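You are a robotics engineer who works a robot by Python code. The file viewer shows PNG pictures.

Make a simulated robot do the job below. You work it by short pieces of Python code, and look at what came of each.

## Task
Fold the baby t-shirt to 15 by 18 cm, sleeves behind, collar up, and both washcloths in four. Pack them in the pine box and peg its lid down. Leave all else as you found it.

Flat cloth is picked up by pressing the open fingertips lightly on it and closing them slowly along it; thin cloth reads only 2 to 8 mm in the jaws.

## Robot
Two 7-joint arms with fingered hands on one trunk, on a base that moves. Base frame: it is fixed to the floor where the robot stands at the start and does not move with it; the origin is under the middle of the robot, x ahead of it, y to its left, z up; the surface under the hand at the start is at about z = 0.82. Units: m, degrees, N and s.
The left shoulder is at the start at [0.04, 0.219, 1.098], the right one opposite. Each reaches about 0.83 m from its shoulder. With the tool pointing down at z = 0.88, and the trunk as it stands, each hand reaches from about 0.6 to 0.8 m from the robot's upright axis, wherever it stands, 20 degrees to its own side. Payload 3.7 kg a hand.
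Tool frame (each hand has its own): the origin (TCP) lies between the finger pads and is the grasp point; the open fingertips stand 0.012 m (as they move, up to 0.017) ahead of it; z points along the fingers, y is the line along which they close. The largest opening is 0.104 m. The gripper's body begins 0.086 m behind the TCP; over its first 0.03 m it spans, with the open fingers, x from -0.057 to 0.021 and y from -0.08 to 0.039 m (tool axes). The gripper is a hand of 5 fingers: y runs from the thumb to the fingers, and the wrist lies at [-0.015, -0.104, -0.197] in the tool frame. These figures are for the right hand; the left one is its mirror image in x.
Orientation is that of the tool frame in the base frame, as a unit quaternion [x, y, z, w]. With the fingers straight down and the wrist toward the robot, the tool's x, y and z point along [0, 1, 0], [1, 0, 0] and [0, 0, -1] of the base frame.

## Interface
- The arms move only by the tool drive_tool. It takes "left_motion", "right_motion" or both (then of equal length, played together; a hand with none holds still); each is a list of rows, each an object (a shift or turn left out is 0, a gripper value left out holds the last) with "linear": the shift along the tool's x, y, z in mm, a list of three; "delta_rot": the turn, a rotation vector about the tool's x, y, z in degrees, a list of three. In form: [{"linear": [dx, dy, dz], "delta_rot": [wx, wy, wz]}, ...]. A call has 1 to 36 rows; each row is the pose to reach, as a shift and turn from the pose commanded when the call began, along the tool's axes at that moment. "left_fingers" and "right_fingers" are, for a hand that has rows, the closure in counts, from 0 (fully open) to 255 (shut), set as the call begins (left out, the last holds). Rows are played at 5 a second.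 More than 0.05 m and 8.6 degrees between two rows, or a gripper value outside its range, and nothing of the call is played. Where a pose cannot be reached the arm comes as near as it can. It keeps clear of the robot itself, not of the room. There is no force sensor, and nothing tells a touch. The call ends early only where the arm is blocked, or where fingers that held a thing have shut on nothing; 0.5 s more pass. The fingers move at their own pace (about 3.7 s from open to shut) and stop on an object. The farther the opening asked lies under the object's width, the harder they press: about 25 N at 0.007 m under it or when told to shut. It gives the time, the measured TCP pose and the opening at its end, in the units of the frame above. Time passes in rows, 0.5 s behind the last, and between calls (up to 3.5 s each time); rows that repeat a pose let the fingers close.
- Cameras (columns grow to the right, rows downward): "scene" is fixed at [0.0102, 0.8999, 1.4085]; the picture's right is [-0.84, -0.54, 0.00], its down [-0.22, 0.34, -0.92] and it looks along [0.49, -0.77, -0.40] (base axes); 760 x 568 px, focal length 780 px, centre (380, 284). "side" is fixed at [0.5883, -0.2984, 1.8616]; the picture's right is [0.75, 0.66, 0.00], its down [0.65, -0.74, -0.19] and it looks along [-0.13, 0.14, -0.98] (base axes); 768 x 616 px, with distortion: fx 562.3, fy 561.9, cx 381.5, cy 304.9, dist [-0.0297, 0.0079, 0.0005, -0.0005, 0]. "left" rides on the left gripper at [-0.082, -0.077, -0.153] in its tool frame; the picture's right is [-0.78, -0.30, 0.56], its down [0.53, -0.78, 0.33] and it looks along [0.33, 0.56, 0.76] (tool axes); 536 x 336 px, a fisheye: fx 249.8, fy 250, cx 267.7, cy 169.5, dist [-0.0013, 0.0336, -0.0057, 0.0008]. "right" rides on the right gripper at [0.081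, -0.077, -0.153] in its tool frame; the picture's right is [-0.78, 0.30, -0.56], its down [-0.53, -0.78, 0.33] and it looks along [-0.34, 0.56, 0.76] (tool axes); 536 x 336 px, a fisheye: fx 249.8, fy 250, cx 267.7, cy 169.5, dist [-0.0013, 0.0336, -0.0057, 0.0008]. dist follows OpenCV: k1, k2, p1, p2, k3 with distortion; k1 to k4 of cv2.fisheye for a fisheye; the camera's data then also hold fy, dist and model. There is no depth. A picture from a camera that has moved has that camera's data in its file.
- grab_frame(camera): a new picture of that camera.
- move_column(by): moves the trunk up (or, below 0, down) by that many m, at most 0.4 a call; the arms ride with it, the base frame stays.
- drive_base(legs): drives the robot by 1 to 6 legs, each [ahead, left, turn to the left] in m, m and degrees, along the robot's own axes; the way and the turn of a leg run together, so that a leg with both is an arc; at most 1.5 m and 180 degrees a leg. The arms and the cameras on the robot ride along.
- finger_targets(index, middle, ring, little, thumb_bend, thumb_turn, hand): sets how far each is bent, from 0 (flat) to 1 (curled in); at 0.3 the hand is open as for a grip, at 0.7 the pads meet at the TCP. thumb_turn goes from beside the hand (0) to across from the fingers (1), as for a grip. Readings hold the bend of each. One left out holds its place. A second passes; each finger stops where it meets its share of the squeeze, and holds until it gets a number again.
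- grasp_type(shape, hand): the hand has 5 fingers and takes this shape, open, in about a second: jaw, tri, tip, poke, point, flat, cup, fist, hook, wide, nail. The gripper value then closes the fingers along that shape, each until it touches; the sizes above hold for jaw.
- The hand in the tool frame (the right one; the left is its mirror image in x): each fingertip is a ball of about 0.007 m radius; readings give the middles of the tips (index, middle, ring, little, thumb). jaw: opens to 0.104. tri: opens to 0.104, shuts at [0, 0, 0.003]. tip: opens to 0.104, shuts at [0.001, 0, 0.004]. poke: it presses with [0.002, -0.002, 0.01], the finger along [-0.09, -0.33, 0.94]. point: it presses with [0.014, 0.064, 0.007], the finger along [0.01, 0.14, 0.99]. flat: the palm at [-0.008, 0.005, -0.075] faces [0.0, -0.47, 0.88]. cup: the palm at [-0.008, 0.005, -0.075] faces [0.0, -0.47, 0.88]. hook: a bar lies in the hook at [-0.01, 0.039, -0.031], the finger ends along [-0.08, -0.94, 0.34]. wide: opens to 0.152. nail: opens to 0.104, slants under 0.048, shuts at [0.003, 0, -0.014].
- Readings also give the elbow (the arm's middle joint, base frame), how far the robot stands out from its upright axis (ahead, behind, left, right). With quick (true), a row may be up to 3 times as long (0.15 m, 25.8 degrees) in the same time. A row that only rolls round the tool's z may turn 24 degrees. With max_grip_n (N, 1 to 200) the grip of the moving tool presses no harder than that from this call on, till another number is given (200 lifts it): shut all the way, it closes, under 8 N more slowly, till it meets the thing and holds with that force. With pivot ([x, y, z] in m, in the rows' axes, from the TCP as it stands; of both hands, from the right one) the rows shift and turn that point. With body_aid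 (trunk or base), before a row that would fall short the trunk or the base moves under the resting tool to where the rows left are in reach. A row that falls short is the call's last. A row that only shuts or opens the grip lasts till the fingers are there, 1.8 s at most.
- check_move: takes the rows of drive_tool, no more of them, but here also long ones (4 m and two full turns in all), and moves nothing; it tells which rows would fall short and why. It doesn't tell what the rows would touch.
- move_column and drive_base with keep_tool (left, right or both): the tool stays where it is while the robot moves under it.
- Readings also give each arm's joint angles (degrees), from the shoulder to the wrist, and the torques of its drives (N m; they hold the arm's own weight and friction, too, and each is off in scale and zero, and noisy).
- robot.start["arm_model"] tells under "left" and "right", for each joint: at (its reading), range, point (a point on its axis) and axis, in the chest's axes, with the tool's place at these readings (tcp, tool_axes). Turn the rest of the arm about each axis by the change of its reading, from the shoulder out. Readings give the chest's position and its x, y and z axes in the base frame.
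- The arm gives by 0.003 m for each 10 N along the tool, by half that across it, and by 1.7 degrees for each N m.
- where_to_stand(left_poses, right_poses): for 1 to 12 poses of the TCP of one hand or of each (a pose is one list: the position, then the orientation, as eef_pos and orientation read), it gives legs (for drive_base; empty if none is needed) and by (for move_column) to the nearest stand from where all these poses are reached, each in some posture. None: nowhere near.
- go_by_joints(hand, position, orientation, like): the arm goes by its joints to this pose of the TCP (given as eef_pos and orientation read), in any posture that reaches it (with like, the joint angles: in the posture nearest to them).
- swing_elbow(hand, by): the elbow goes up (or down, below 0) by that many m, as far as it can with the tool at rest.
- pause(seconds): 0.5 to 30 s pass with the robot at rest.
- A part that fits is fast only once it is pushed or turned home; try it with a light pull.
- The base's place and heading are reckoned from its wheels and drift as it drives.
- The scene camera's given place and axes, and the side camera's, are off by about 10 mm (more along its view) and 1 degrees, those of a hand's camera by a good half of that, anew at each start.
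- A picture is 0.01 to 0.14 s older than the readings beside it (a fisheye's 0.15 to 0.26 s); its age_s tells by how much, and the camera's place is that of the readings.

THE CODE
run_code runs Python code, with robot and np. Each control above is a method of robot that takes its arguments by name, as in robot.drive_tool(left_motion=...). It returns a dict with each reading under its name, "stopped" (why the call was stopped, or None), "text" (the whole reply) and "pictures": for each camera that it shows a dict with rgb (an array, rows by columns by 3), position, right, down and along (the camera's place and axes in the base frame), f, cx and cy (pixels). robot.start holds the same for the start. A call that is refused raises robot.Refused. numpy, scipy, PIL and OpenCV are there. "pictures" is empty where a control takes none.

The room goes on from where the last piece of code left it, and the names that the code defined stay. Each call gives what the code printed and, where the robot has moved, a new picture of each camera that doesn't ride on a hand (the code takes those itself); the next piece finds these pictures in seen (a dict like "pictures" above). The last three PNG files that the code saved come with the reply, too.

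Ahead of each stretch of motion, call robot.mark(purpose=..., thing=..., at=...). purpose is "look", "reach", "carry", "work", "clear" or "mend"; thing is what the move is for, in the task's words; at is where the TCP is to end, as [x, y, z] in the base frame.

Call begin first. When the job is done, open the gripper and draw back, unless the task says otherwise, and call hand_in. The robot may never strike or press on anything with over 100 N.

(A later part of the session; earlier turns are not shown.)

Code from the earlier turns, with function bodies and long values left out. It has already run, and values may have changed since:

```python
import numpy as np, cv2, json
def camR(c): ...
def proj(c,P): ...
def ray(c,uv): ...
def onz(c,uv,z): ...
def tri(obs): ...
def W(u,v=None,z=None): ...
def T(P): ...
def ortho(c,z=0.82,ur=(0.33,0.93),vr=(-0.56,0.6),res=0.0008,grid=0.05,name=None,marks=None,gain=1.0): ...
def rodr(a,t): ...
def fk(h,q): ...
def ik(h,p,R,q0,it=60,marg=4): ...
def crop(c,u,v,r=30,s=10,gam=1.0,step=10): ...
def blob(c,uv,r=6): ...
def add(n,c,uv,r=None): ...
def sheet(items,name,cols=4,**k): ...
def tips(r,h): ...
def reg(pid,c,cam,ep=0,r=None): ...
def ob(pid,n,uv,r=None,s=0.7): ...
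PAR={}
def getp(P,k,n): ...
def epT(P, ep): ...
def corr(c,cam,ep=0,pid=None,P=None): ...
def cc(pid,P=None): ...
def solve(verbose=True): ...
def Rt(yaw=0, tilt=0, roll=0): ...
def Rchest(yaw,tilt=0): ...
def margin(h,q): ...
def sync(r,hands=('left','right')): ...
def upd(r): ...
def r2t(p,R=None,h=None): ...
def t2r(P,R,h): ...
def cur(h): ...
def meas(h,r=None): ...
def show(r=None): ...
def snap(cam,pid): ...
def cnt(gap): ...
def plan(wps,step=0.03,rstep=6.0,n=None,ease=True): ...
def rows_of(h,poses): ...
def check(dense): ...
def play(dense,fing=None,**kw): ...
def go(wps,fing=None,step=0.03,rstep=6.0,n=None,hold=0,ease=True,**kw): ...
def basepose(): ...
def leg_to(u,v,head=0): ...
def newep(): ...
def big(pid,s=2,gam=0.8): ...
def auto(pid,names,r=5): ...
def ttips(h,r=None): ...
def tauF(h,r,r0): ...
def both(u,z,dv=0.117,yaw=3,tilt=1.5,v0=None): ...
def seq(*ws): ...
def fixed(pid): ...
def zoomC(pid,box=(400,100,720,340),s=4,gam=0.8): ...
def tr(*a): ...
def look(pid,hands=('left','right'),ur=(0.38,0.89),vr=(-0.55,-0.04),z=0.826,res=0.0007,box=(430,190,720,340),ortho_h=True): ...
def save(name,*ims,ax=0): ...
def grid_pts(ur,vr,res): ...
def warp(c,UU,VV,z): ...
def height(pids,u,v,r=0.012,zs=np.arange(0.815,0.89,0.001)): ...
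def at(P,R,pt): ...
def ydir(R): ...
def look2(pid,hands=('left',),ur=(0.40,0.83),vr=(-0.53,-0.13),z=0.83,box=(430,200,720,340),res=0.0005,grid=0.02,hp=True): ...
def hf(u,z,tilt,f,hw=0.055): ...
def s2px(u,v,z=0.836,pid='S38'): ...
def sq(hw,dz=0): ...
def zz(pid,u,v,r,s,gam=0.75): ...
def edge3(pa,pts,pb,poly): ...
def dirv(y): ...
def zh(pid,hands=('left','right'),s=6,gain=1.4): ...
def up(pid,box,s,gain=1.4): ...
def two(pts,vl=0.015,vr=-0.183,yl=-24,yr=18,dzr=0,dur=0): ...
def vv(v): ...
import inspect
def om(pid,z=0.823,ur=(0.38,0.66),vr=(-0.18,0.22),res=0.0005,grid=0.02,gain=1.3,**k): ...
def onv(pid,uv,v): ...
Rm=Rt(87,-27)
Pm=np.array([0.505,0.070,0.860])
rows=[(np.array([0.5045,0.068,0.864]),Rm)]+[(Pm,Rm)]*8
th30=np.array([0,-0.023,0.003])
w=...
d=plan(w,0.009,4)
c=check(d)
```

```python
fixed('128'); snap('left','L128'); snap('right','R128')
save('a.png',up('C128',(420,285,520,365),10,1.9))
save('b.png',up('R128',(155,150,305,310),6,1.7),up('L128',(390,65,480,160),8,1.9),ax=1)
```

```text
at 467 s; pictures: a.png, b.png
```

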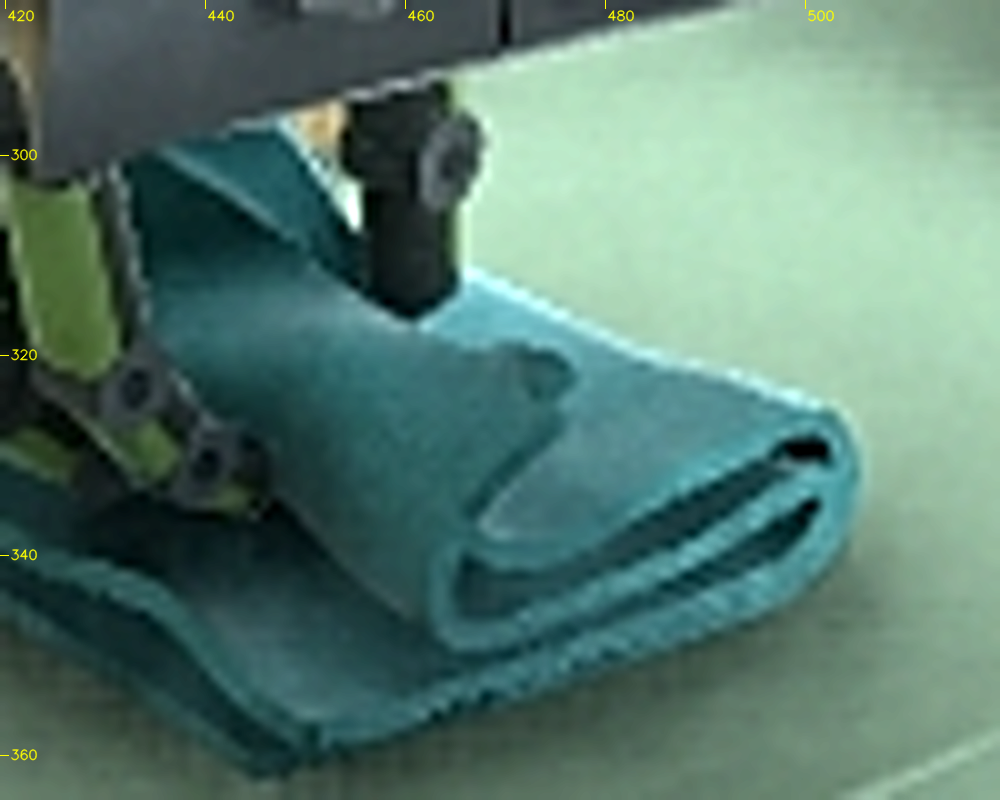

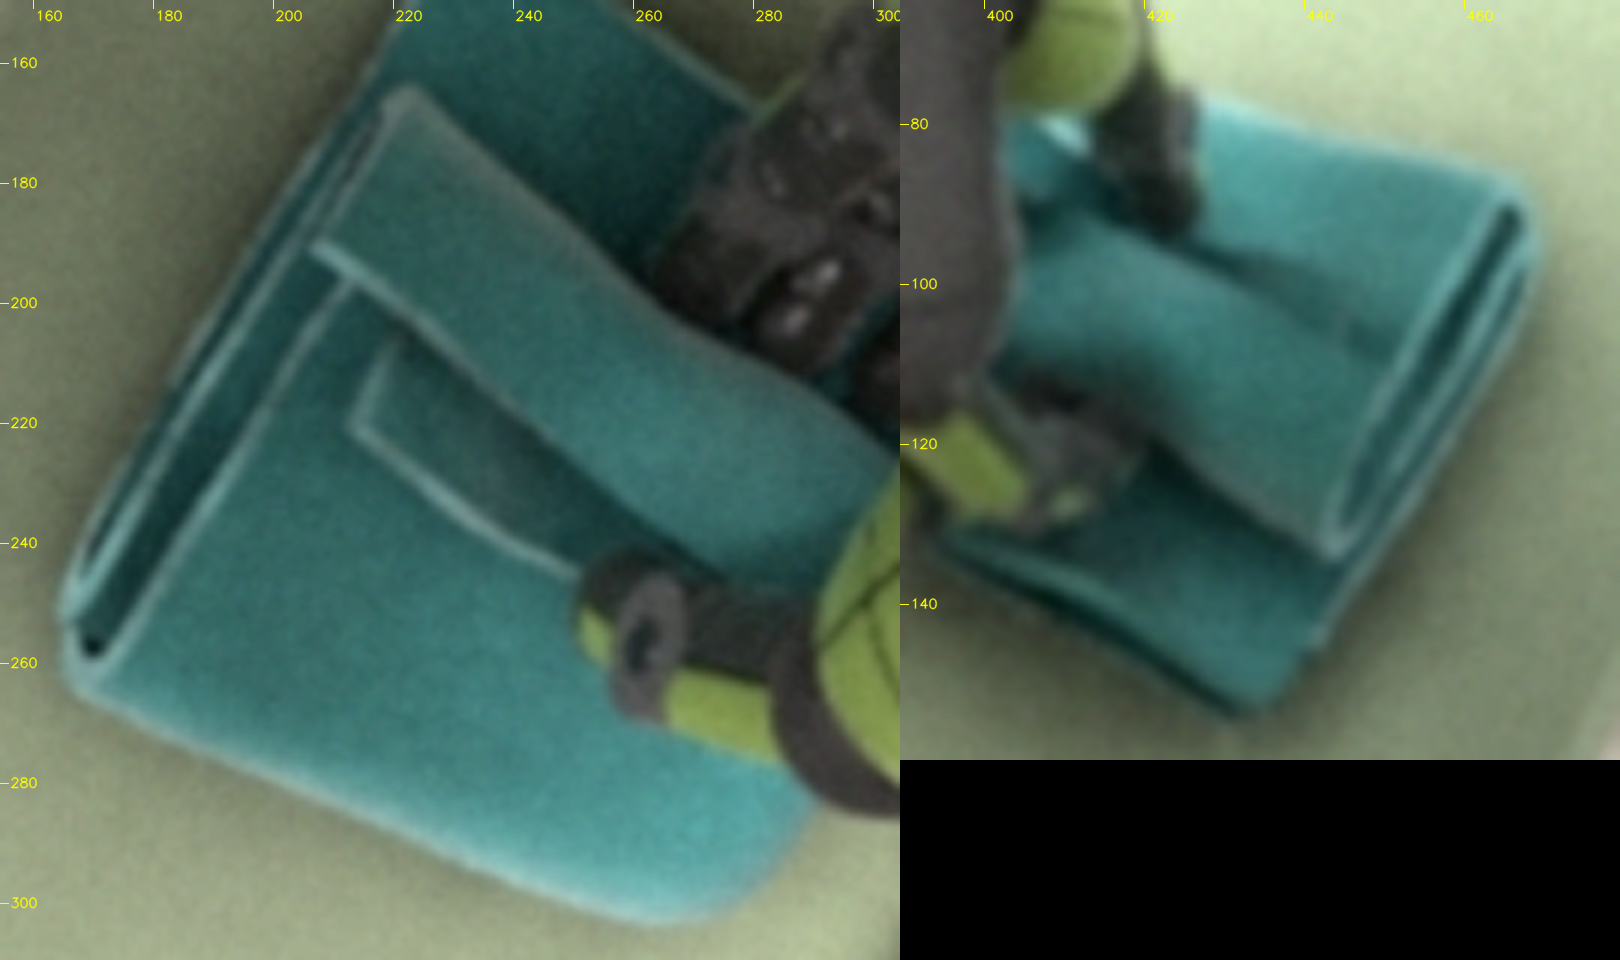

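```python
tr(('R128',(207,190)),('L128',(451,109)))
tr(('R128',(213,221)),('C128',(477,322)))
print('fold top',tr(('R128',(170,264)),('C128',(503,326)),('L128',(467,86))))
th60=np.array([0,-0.038,0.003])
rows=[(np.array([0.505,0.069-0.0006*k,0.861+0.001*k]),Rt(87,-27+1.2*k)) for k in range(1,7)]
r=play({'right':rows},{'right':cnt(0.06)})
w={'right':[at((0.502,0.025,0.862),Rt(87,-6),th60),at((0.502,0.027,0.8535),Rt(87,4),th60),at((0.503,0.048,0.8525),Rt(87,10),th60),at((0.505,0.075,0.856),Rt(87,12),th60)]}
d=plan(w,0.008,4)
r=play(d); show(); print(ttips('right'))
look2('129',('left','right'),box=(360,240,600,380))
```

```text
[0.4441 0.0706 0.8822] [[-1.6, -0.3], [-0.7, -0.2]]
[0.462  0.0526 0.8653] [[-0.1, 0.0], [-0.0, -0.0]]
[0.4504 0.0022 0.8497] [[-2.2, 1.8], [1.2, -1.5], [-1.8, 2.7]]
fold top [0.4504 0.0022 0.8497]
t 471.5 stopped None chest [0.0362, 0.0017, 1.1971] base [0.0308, -0.0009, -19.1]
left at [0.4599 0.3007 1.0205] cmd [0.46 0.3  1.02] gap 0.0308 q [118.0, 87.0, -118.0, 128.0, 75.0, -46.0, 23.0] tau [6.05, -6.52, 7.42, -0.52, -0.3, 0.78, 0.15]
right at [0.5056 0.1124 0.8681] cmd [0.5069 0.1115 0.8668] gap 0.0598 q [76.0, 16.0, -98.0, 79.0, 110.0, -32.0, -42.0] tau [16.98, -0.97, 5.43, 0.75, 0.54, 0.66, -0.02]
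[[0.5009 0.1505 0.871 ]
 [0.5187 0.1479 0.8715]
 [0.5356 0.1472 0.8753]
 [0.5503 0.1471 0.8885]
 [0.5042 0.0764 0.8573]]
at 472 s; pictures: scene, side, c129.png, h129.png
```

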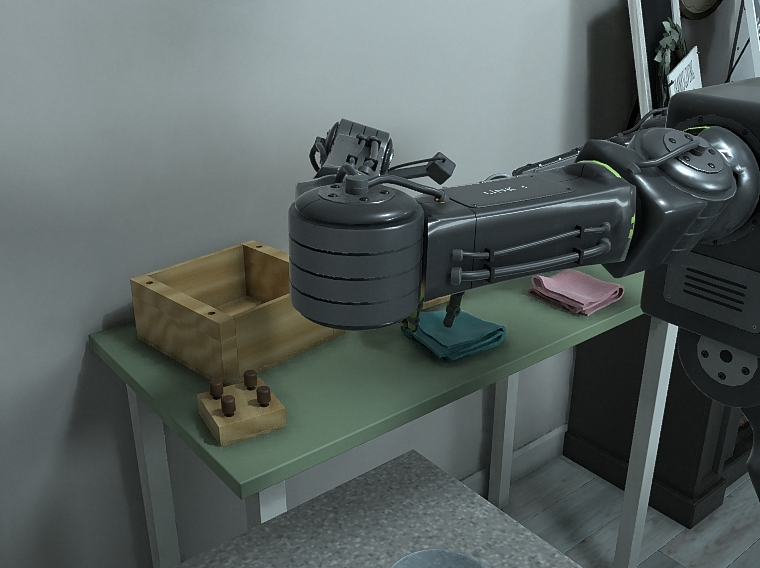

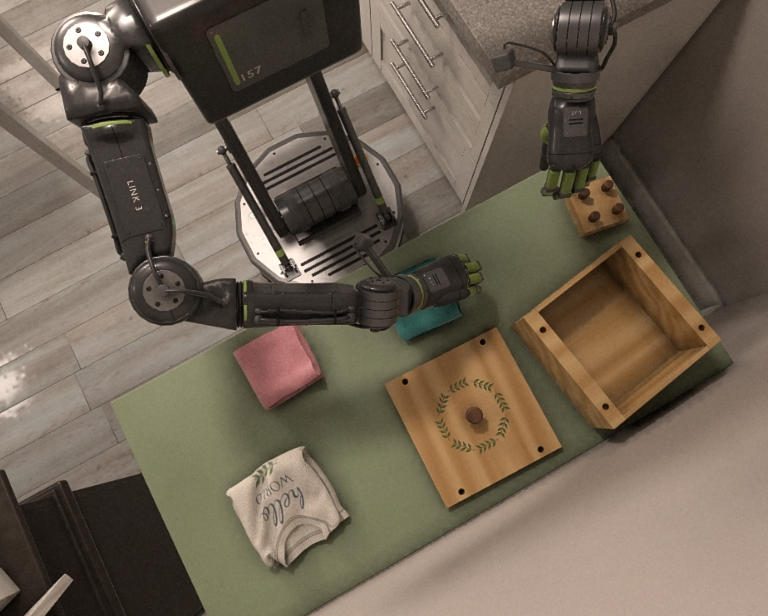

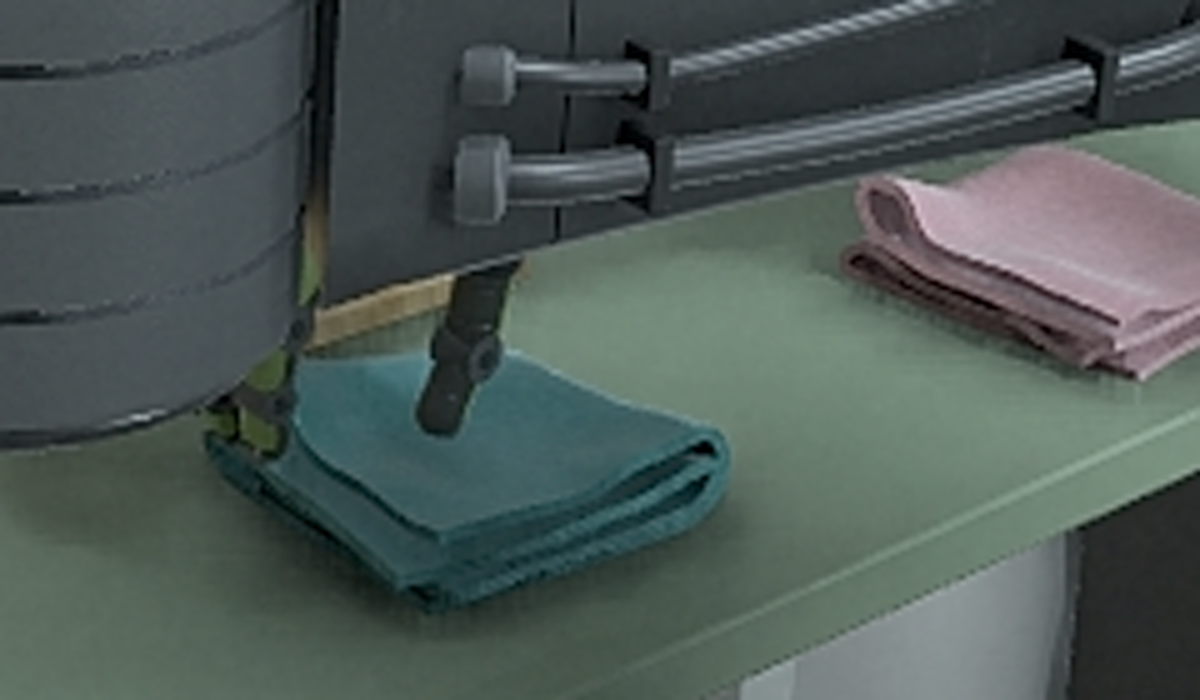

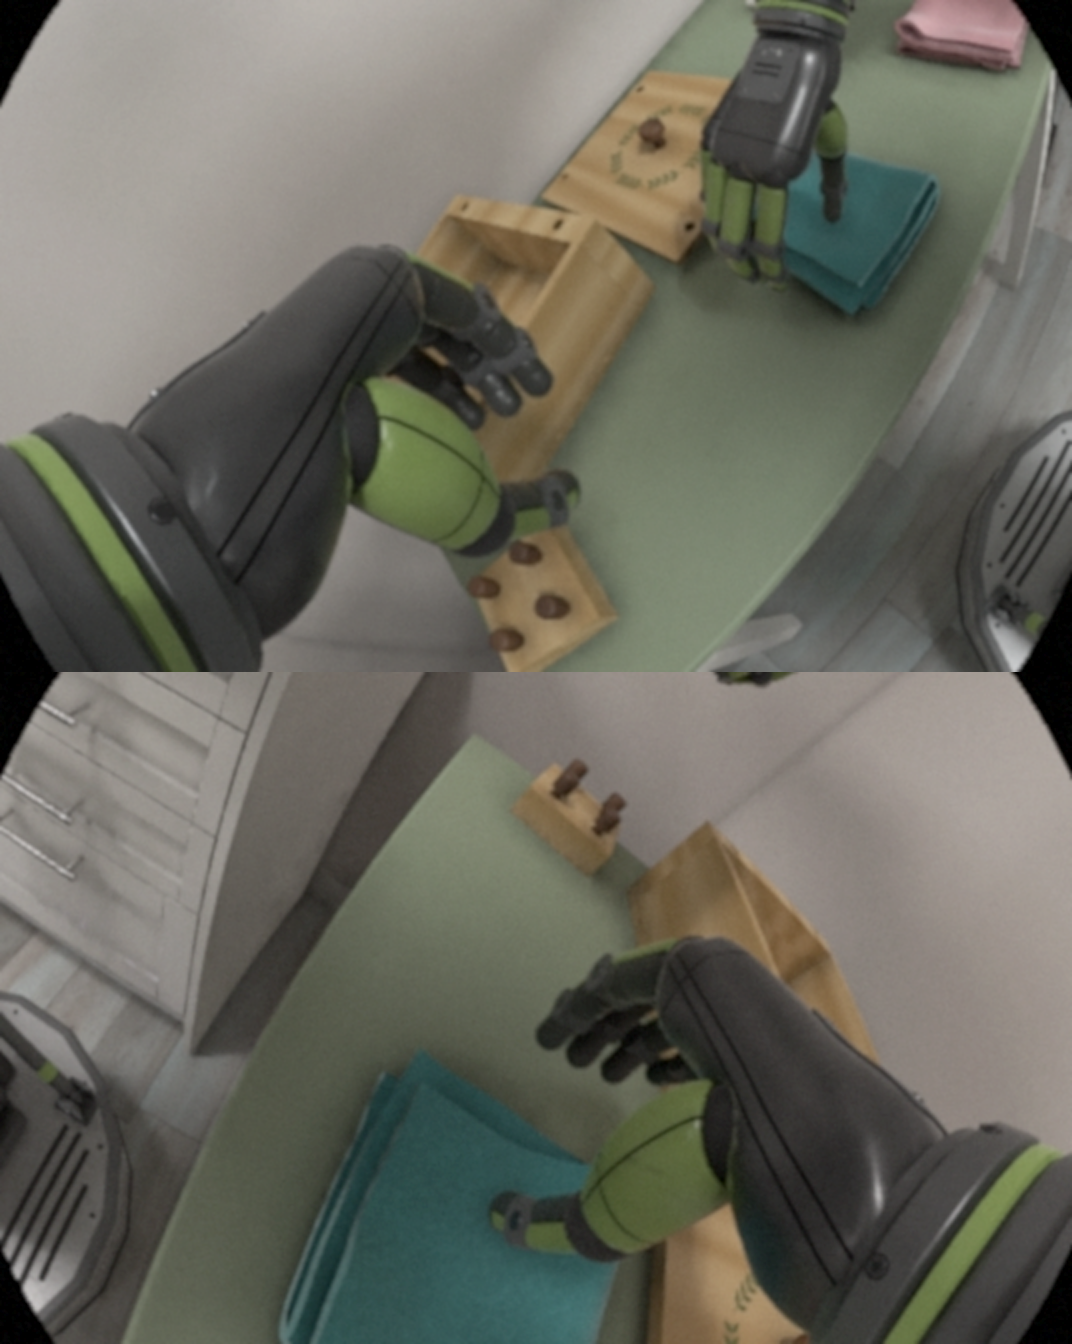

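```python
robot.mark(purpose='clear',thing='teal washcloth',at=W(0.52,-0.16,0.99).tolist())
w={'right':[((0.507,0.112,0.90),Rt(85,10)),((0.51,0.02,0.96),Rt(55,6)),((0.52,-0.16,0.99),Rt(10,0))]}
d=plan(w,0.03,7)
c=check(d); print(c[:60],len(d['right']))
r=play(d,{'right':cnt(0.05)}); show()
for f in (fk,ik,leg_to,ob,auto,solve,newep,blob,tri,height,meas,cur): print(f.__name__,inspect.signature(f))
am=robot.start['arm_model']; print(am['right'])
look2('130',('right',),box=(360,200,640,380))
save('a.png',om('S130',z=0.84,ur=(0.40,0.85),vr=(-0.45,0.2),res=0.0005))
```

```text
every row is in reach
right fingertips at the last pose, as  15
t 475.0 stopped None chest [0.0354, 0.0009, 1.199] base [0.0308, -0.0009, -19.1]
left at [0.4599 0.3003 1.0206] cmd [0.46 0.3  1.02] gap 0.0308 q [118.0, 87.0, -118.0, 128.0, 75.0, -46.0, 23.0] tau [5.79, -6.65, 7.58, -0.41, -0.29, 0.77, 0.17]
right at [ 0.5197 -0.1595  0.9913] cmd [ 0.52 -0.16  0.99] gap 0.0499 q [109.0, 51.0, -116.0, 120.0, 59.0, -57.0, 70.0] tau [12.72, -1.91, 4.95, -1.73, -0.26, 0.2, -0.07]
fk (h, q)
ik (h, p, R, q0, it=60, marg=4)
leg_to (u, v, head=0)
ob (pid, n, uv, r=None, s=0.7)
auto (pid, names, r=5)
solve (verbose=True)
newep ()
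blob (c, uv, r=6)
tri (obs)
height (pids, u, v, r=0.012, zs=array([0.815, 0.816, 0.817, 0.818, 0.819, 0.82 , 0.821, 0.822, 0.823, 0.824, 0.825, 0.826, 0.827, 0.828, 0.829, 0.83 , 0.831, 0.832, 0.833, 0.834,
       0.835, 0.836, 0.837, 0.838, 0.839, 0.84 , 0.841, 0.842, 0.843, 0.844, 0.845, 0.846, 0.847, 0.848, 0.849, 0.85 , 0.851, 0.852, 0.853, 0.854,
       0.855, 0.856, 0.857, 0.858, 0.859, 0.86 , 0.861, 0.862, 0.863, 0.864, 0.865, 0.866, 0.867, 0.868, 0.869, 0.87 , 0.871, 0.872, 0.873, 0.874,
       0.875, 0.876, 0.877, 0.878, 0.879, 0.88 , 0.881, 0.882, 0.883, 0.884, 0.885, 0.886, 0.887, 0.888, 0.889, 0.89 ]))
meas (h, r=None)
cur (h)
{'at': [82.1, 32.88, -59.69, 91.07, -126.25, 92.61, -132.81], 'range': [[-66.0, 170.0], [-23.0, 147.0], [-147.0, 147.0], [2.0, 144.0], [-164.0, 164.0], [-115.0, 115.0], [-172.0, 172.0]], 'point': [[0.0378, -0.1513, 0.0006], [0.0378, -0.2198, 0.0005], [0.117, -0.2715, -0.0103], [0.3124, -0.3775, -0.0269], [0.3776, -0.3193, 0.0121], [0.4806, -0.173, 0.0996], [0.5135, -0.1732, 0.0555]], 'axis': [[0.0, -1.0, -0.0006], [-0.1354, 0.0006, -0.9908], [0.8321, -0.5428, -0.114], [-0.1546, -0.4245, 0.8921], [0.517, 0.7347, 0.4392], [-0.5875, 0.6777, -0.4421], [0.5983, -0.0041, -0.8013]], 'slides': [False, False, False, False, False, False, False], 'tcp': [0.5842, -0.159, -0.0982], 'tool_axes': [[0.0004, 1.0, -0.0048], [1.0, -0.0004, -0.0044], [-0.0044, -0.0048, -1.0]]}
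at 475 s; pictures: scene, side, c130.png, h130.png, a.png
```

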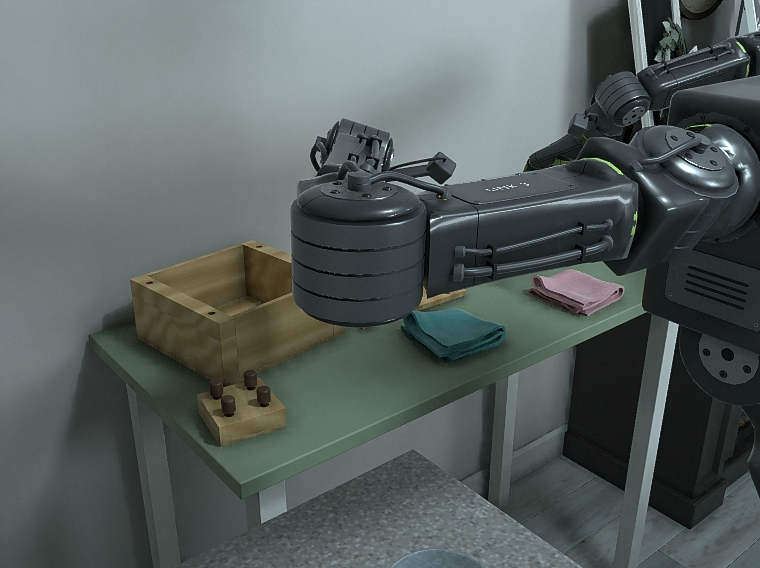

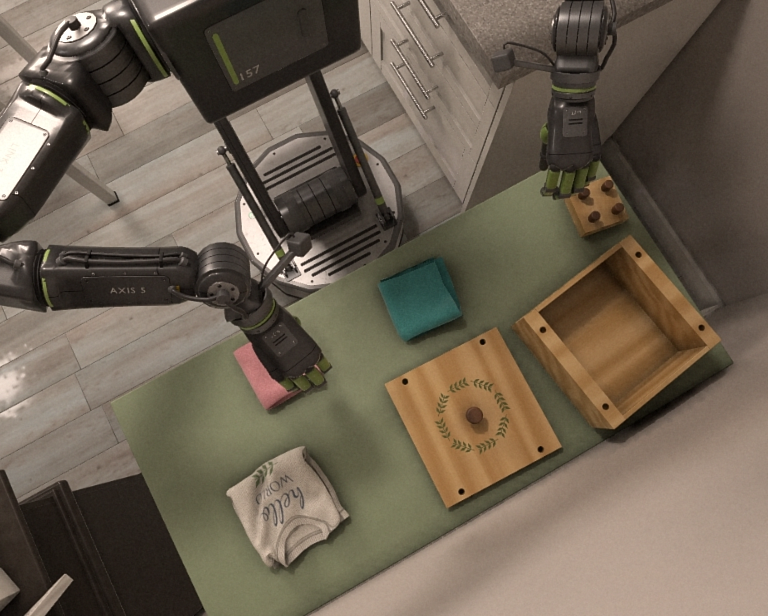

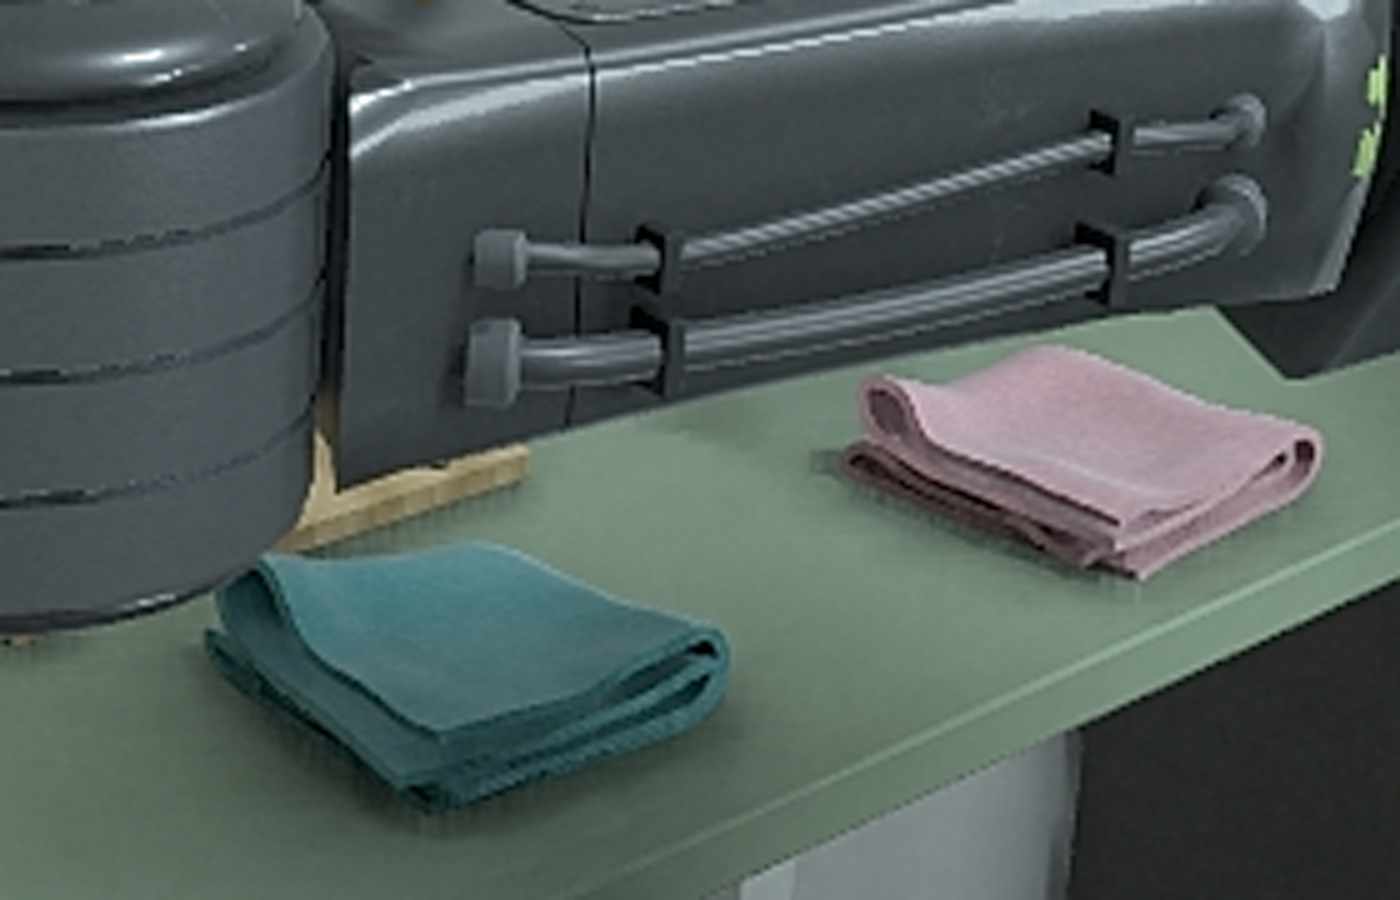

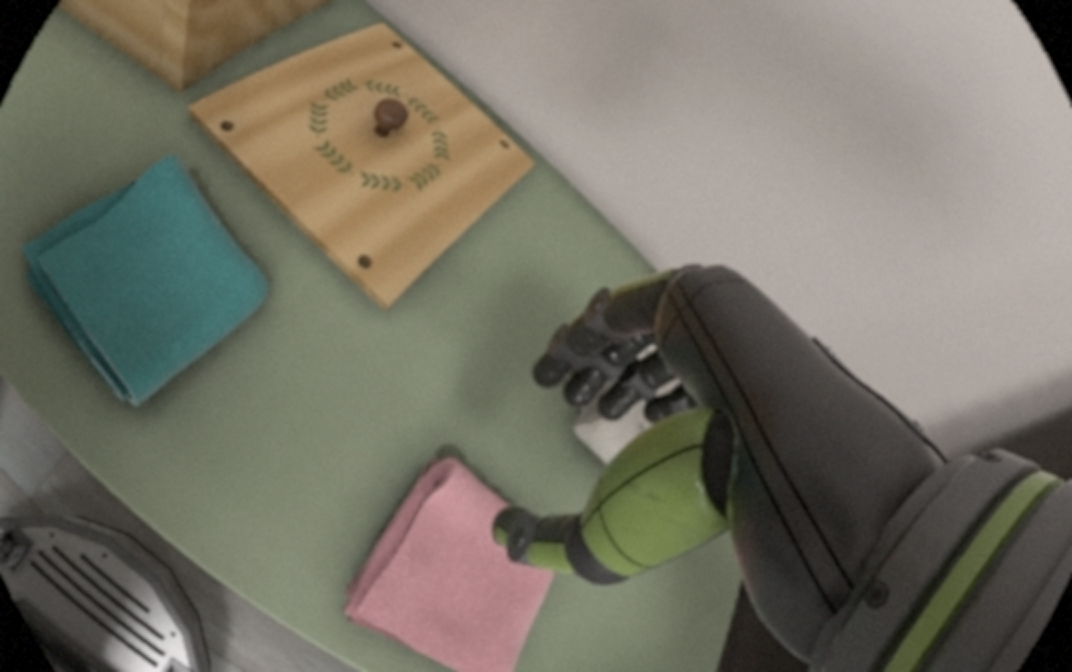

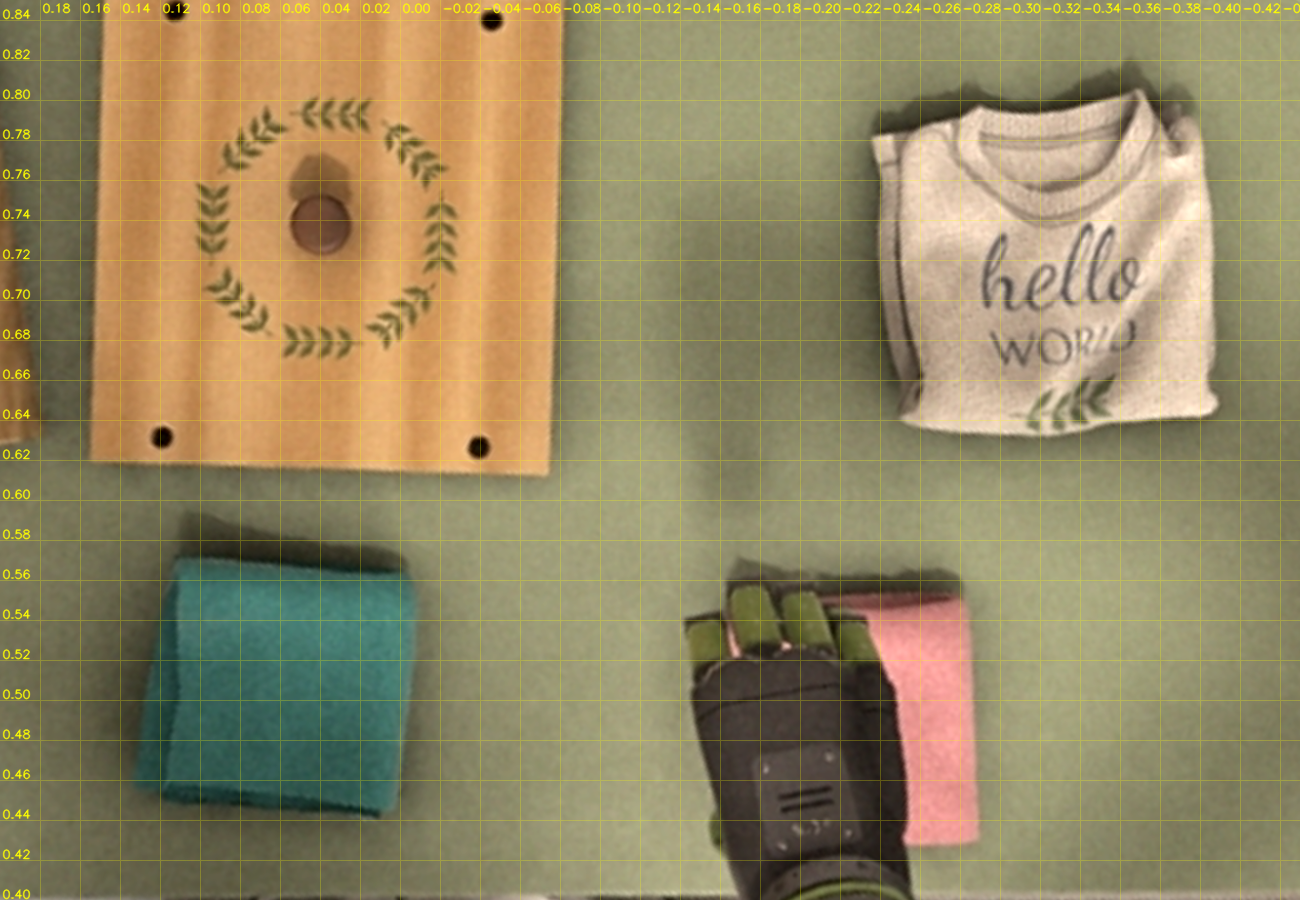

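```python
q=r['right_joint angles']; o=fk('right',q); print([np.round(x,3) for x in o])
Cx=np.array(r['chest axes']).T; cp=np.array(r['chest position'])
print(Cx.T@(np.array(r['right_eef_pos'])-cp))
o2=ik('right',o[0],o[1],np.array(q)+5); print(o2)
```

```text
[array([ 0.481, -0.171, -0.208]), array([[-0.177,  0.984,  0.007],
       [ 0.984,  0.177, -0.001],
       [-0.002,  0.007, -1.   ]]), array([[ 0.038, -0.151,  0.001],
       [ 0.038, -0.22 ,  0.001],
       [ 0.095, -0.293,  0.02 ],
       [ 0.244, -0.454,  0.063],
       [ 0.3  , -0.379,  0.041],
       [ 0.38 , -0.204, -0.011],
       [ 0.413, -0.198, -0.055]]), array([[ 0.   , -1.   , -0.001],
       [ 0.329,  0.001, -0.944],
       [ 0.599, -0.773,  0.209],
       [ 0.02 ,  0.275,  0.961],
       [ 0.401,  0.879, -0.259],
       [ 0.796, -0.194,  0.573],
       [ 0.598,  0.106, -0.794]])]
[ 0.4835 -0.1705 -0.2092]
(array([ 91.905 ,  53.5015, -94.7558, 119.4944,  56.458 , -67.3525,  63.427 ]), np.float64(1.9065677197720766e-05))
at 475 s; pictures: none, as the robot has not moved
```

```python
def reach(h,P,Rr,b,cz=1.198,full=False):
    a=np.radians(b[2]-19.6); Cx=np.array([[np.cos(a),-np.sin(a),0],[np.sin(a),np.cos(a),0],[0,0,1]])
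    cp=W(b[0]+0.005,b[1],cz); p=Cx.T@(W(*P)-cp); Rc=Cx.T@Rr
    best=None
    for q0 in ([90,45,-100,110,60,-55,50],[75,30,-90,85,105,-45,-45],[70,35,-78,100,46,-62,48],[100,70,-110,110,110,-45,-20]):
        q,e=ik(h,p,Rc,np.array(q0,float),it=80)
        if best is None or e<best[1]: best=(q,e)
        if e<1e-3: break
    if full:
        el=T(Cx@fk(h,best[0])[2][3]+cp); return best[0].round(),round(float(best[1]),4),el.round(3)
    return best[1]<2e-3
jobs=[('right','collar',(0.80,-0.32,0.86),Rt(10,0)),('right','collar2',(0.83,-0.31,0.88),Rt(10,10)),
('right','shirtfold',(0.65,-0.32,0.845),Rt(4,20)),('right','shirtfold0',(0.65,-0.32,0.835),Rt(4,0)),('right','shirt up',(0.70,-0.2,1.13),Rt(10,10)),
('right','over box',(0.77,0.325,1.13),Rt(9,10)),('right','box far',(0.79,0.33,1.0),Rt(9,0)),('right','box near',(0.665,0.31,0.86),Rt(9,-22)),
('right','pink',(0.49,-0.27,0.84),Rt(90,10)),('right','pinkfar',(0.53,-0.23,0.84),Rt(0,0)),('right','teal',(0.505,0.02,0.84),Rt(87,10)),
('right','wbox',(0.72,0.27,0.90),Rt(95,-20)),('right','wbox2',(0.75,0.35,1.0),Rt(95,0)),
('right','knob',(0.736,0.038,0.86),Rt(-10,0)),('right','lid',(0.727,0.319,0.96),Rt(90,0)),
('left','peg1',(0.48,0.42,0.87),Rt(-20,0)),('left','peg2',(0.53,0.46,0.87),Rt(-20,0)),
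('left','hNL',(0.632,0.414,0.96),Rt(-20,0)),('left','hFL',(0.79,0.4375,0.96),Rt(-20,0)),('left','hFR',(0.822,0.225,0.96),Rt(-20,0)),('left','hNR',(0.665,0.2,0.96),Rt(-20,0)),
('left','Lbox far',(0.79,0.33,1.0),Rt(9,0)),('left','Lbox near',(0.665,0.31,0.86),Rt(9,-22)),('left','Lteal',(0.505,0.07,0.84),Rt(-3,0))]
for b in [(0.17,0.11,0),(0.20,0.12,0),(0.19,0.10,12),(0.20,0.08,20),(0.21,0.13,10)]:
    print(b,[n for h,n,P,Rr in jobs if not reach(h,P,Rr,b)])
```

```text
(0.17, 0.11, 0) ['over box', 'box far', 'box near', 'wbox', 'wbox2', 'lid']
(0.2, 0.12, 0) ['box far', 'box near', 'wbox', 'wbox2', 'peg1']
(0.19, 0.1, 12) []
(0.2, 0.08, 20) ['pinkfar']
(0.21, 0.13, 10) []
at 475 s; pictures: none, as the robot has not moved
```

```python
tr(('S130',(360,50)),('C130',(642,305)))
save('a.png',up('C130',(600,60,760,568),2,1.8),up('S130',(140,0,440,300),3,1.4),ax=1)
print(r['stands out'], r['trunk travel left (down, up)'])
for z in (0.3,0.6,0.8,0.9): print(z,np.round(T(onz(cc('S130'),(318,75),z)),3),np.round(T(onz(cc('S130'),(222,125),z)),3))
```

```text
[0.1307 0.1463 1.0421] [[-0.5, -0.3], [-0.9, 0.1]]
[0.55, 0.32, 0.6, 0.52] [-0.435, 0.036]
0.3 [-0.33   0.206  0.3  ] [-0.323 -0.124  0.3  ]
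0.6 [-0.141  0.15   0.6  ] [-0.135 -0.117  0.6  ]
0.8 [-0.014  0.112  0.8  ] [-0.01  -0.113  0.8  ]
0.9 [0.049 0.093 0.9  ] [ 0.053 -0.11   0.9  ]
at 475 s; pictures: a.png
```

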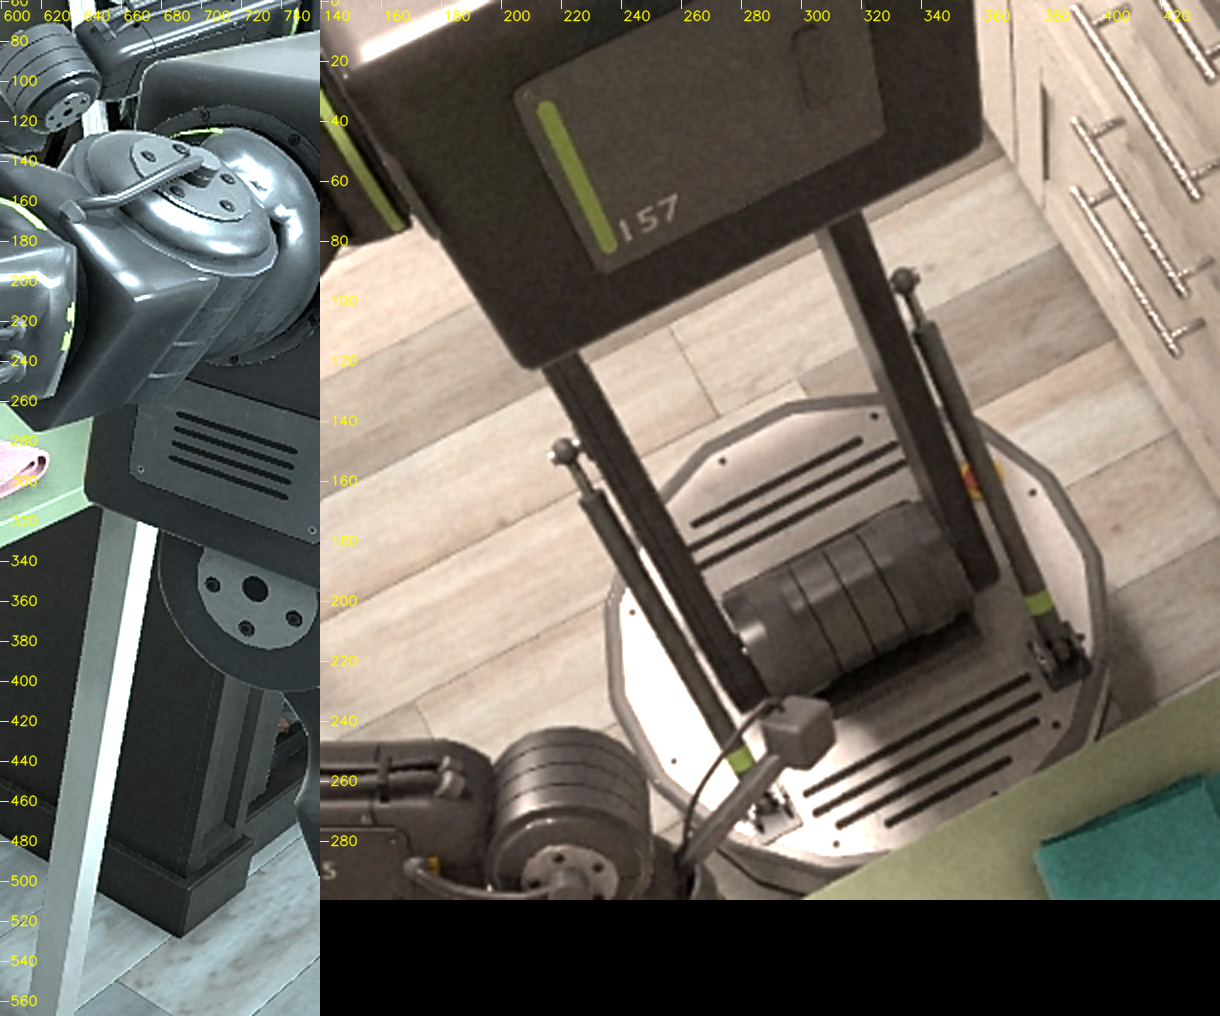

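```python
robot.mark(purpose='reach',thing='baby t-shirt',at=W(0.70,0.045,0.99).tolist())
lg=leg_to(0.19,0.10,12); print(lg)
r=upd(robot.drive_base(legs=[lg])); newep(); sync(r); show(); print(r['stopped'], r['robot x, y, heading'])
fixed('131'); snap('left','L131'); snap('right','R131')
save('a.png',big('L131'),big('R131'),ax=0)
```

```text
[0.16594390046901808, 0.07465181624930861, 12.003878365163988]
t 477.1 stopped None chest [0.2171, 0.0369, 1.1989] base [0.2139, 0.0344, -6.9]
left at [0.5497 0.4754 1.0206] cmd [0.5497 0.4754 1.0206] gap 0.0308 q [118.0, 86.0, -118.0, 128.0, 75.0, -47.0, 23.0] tau [6.71, -5.9, 7.85, -0.12, -0.4, 0.68, 0.16]
right at [0.7043 0.0382 0.991 ] cmd [0.7043 0.0382 0.991 ] gap 0.0499 q [109.0, 51.0, -116.0, 120.0, 59.0, -57.0, 71.0] tau [13.39, -1.66, 5.23, -1.62, -0.47, 0.07, -0.01]
None [0.2139, 0.0344, -6.9]
at 477 s; pictures: scene, side, a.png
```

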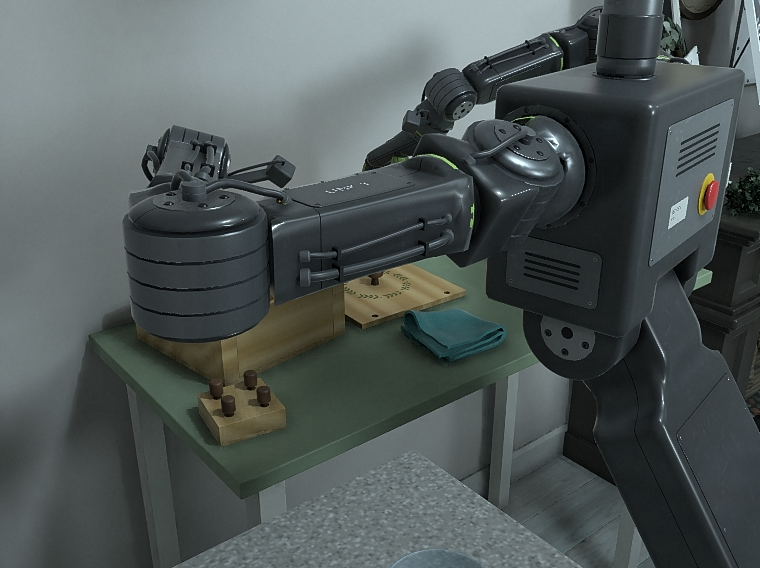

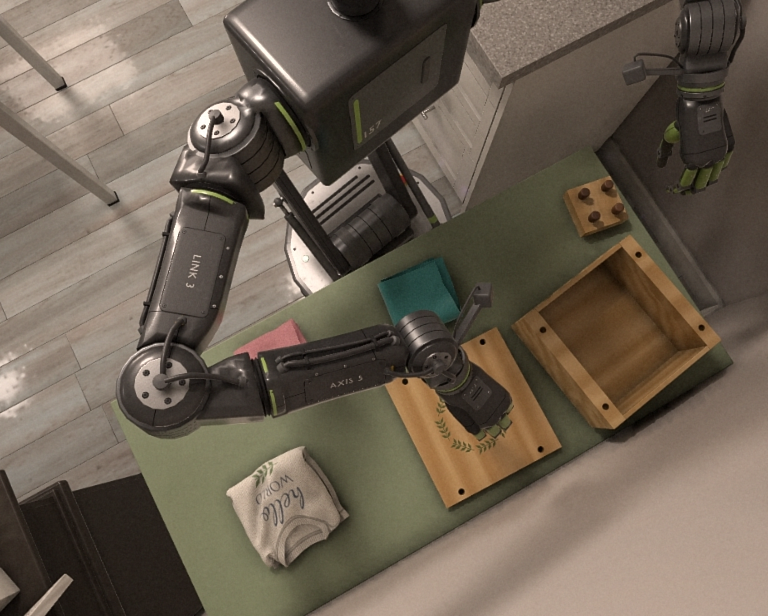

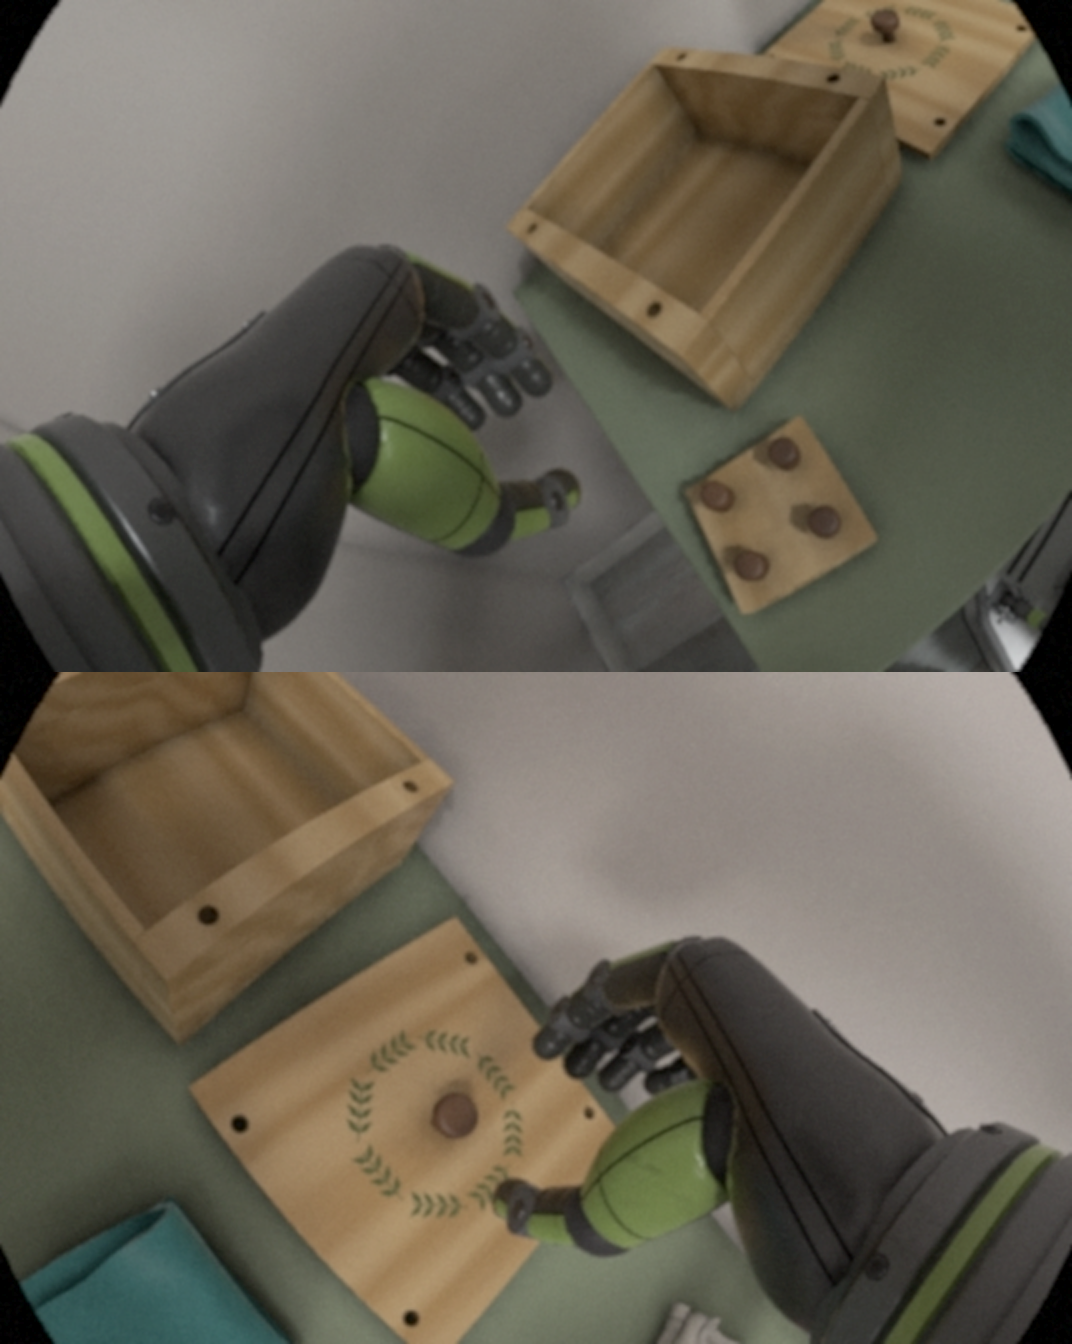

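```python
for n,uv in dict(bNL=(327,154.5),bFL=(266,114.5),bFR=(341,28.5),bNR=(416.5,39),lNL=(470,61),lNR=(510.5,14)).items(): print(n,ob('L131',n,uv,r=4))
for n,uv in dict(bNR=(104,121.5),bFR=(205,57.5),lNL=(120,226),lFL=(235.5,143),lFR=(294,220),lNR=(205.5,323)).items(): print(n,ob('R131',n,uv,r=6 if n in('bNR','lNL','lNR') else 5))
solve(True)
print({k:np.round(v,4) for k,v in PAR.items() if k[0]!='pt'})
for k,v in PAR.items():
    if k[0]=='pt': print(k[1],np.round(T(v),4))
```

```text
bNL [326.8178 154.1739]
bFL [265.7291 113.6684]
bFR [340.2475  27.9054]
bNR [416.1787  38.7157]
lNL [469.5982  60.6014]
lNR [510.7837  13.4122]
bNR [103.824  121.2776]
bFR [204.7696  56.8193]
lNL [119.3602 225.6259]
lFL [234.938  142.5525]
lFR [294.0326 220.2188]
lNR [205.0522 322.9545]
cost 22.350126356809184 [('L0', 'tFL', [0.9, 2.8]), ('R0', 'right4', [0.4, -1.6])]
('cam', 'side') [-3.2  1.9  3.4] [-0.62 -0.76 -0.17]
('cam', 'scene') [2.4 6.2 5.5] [0.33 0.62 0.26]
('cam', 'left') [ 2.1 -0.1  2.3] [-0.04 -0.78 -0.23]
('arm', 'left') [ 0.0006  0.0007 -0.0015]
('cam', 'right') [-1.9 -5.5 -1.6] [-0.27  0.16  0.9 ]
('arm', 'right') [-0.0004 -0.0004  0.0022]
('ep', 1) [-0.0005  0.0056 -0.0029]
('ep', 2) [-0.0015  0.0072 -0.007 ]
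('ep', 3) [-0.0012  0.005  -0.0065]
('ep', 4) [ 0.003  -0.0022 -0.0113]
('ep', 5) [ 0.0007 -0.0003 -0.0145]
bFL [0.7894 0.4371 0.9248]
bFR [0.8216 0.2246 0.9248]
bNL [0.6321 0.4133 0.9248]
bNR [0.6647 0.2008 0.9248]
hL12 [ 0.7379 -0.1617  0.8287]
hL19 [ 0.6959 -0.1669  0.8295]
hR19 [ 0.7131 -0.4213  0.8303]
hemR [ 0.4545 -0.4377  0.8265]
lFL [0.845  0.1145 0.8333]
lFR [ 0.8401 -0.045   0.8333]
lNL [0.6307 0.1206 0.8333]
lNR [ 0.6254 -0.0392  0.8334]
sLb [ 0.6392 -0.1338  0.824 ]
sLt [ 0.7116 -0.0872  0.8229]
sRb [ 0.641  -0.4719  0.8364]
sRt [ 0.7132 -0.5198  0.8261]
tBL [0.8884 0.5108 0.8194]
tBR [ 0.8925 -0.5299  0.8197]
tFL [0.3949 0.5092 0.8197]
tFR [ 0.399  -0.5312  0.8197]
{('cam', 'side'): array([-0.0032,  0.0019,  0.0034, -0.0109, -0.0132, -0.0029]), ('cam', 'scene'): array([0.0024, 0.0062, 0.0055, 0.0058, 0.0109, 0.0045]), ('cam', 'left'): array([ 0.0021, -0.0001,  0.0023, -0.0008, -0.0135, -0.0041]), ('arm', 'left'): array([ 0.0006,  0.0007, -0.0015]), ('cam', 'right'): array([-0.0019, -0.0055, -0.0016, -0.0047,  0.0028,  0.0157]), ('arm', 'right'): array([-0.0004, -0.0004,  0.0022]), ('off', 'R12'): array([ 0.0002, -0.0002,  0.0004, -0.0001, -0.0014, -0.0005]), ('off', 'R1'): array([-0.0001,  0.    , -0.0001, -0.0002,  0.0011, -0.0018]), ('off', 'L42'): array([ 0.    , -0.0001,  0.0005, -0.0021, -0.0021,  0.0005]), ('off', 'L0'): array([ 0.0002, -0.0003,  0.0012, -0.002 , -0.0041,  0.001 ]), ('off', 'R0'): array([-0.0002,  0.0002,  0.0006,  0.0022, -0.001 ,  0.0007]), ('off', 'R42'): array([ 0.    ,  0.0001, -0.0001,  0.0004, -0.0002, -0.0007]), ('off', 'L12'): array([-0.0002,  0.0002, -0.0007,  0.0027,  0.0015, -0.0003]), ('off', 'L3'): array([ 0.0003,  0.    , -0.0002, -0.0012,  0.0004,  0.0011]), ('off', 'R19'): array([ 0.0001,  0.    , -0.0002, -0.0008,  0.0004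, -0.0001]), ('off', 'L2'): array([ 0.0001,  0.0002, -0.0006,  0.0006,  0.0004,  0.0017]), ('off', 'R131'): array([-0.    , -0.0003,  0.0004, -0.0017, -0.0005,  0.0011]), ('off', 'L19'): array([-0.0001,  0.    , -0.0005,  0.0008,  0.0008, -0.0002]), ('off', 'L131'): array([ 0.    ,  0.0003, -0.0004,  0.0078, -0.0028, -0.0012]), ('off', 'R3'): array([-0.0003,  0.    ,  0.0001,  0.0003,  0.0006, -0.0018]), ('ep', 1): array([-0.0005,  0.0056, -0.0029]), ('ep', 2): array([-0.0015,  0.0072, -0.007 ]), ('ep', 3): array([-0.0012,  0.005 , -0.0065]), ('ep', 4): array([ 0.003 , -0.0022, -0.0113]), ('ep', 5): array([ 0.0007, -0.0003, -0.0145])}
tFL [0.3949 0.5092 0.8197]
sLt [ 0.7116 -0.0872  0.8229]
hemR [ 0.4545 -0.4377  0.8265]
sLb [ 0.6392 -0.1338  0.824 ]
sRt [ 0.7132 -0.5198  0.8261]
bFL [0.7894 0.4371 0.9248]
tBR [ 0.8925 -0.5299  0.8197]
hL19 [ 0.6959 -0.1669  0.8295]
tBL [0.8884 0.5108 0.8194]
hL12 [ 0.7379 -0.1617  0.8287]
sRb [ 0.641  -0.4719  0.8364]
lNL [0.6307 0.1206 0.8333]
bNL [0.6321 0.4133 0.9248]
lNR [ 0.6254 -0.0392  0.8334]
tFR [ 0.399  -0.5312  0.8197]
bNR [0.6647 0.2008 0.9248]
bFR [0.8216 0.2246 0.9248]
lFL [0.845  0.1145 0.8333]
lFR [ 0.8401 -0.045   0.8333]
hR19 [ 0.7131 -0.4213  0.8303]
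at 477 s; pictures: none, as the robot has not moved
```

```python
import inspect
look2('132',['left','right'])
show()
```

```text
t 477.1 stopped None chest [0.2171, 0.0369, 1.1989] base [0.2139, 0.0344, -6.9]
left at [0.5467 0.477  1.0204] cmd [0.5467 0.477  1.0204] gap 0.0308 q [118.0, 86.0, -118.0, 128.0, 75.0, -47.0, 23.0] tau [6.71, -5.9, 7.85, -0.12, -0.4, 0.68, 0.16]
right at [0.7    0.0394 0.991 ] cmd [0.7    0.0394 0.991 ] gap 0.0499 q [109.0, 51.0, -116.0, 120.0, 59.0, -57.0, 71.0] tau [13.39, -1.66, 5.23, -1.62, -0.47, 0.07, -0.01]
at 477 s; pictures: c132.png, h132.png
```

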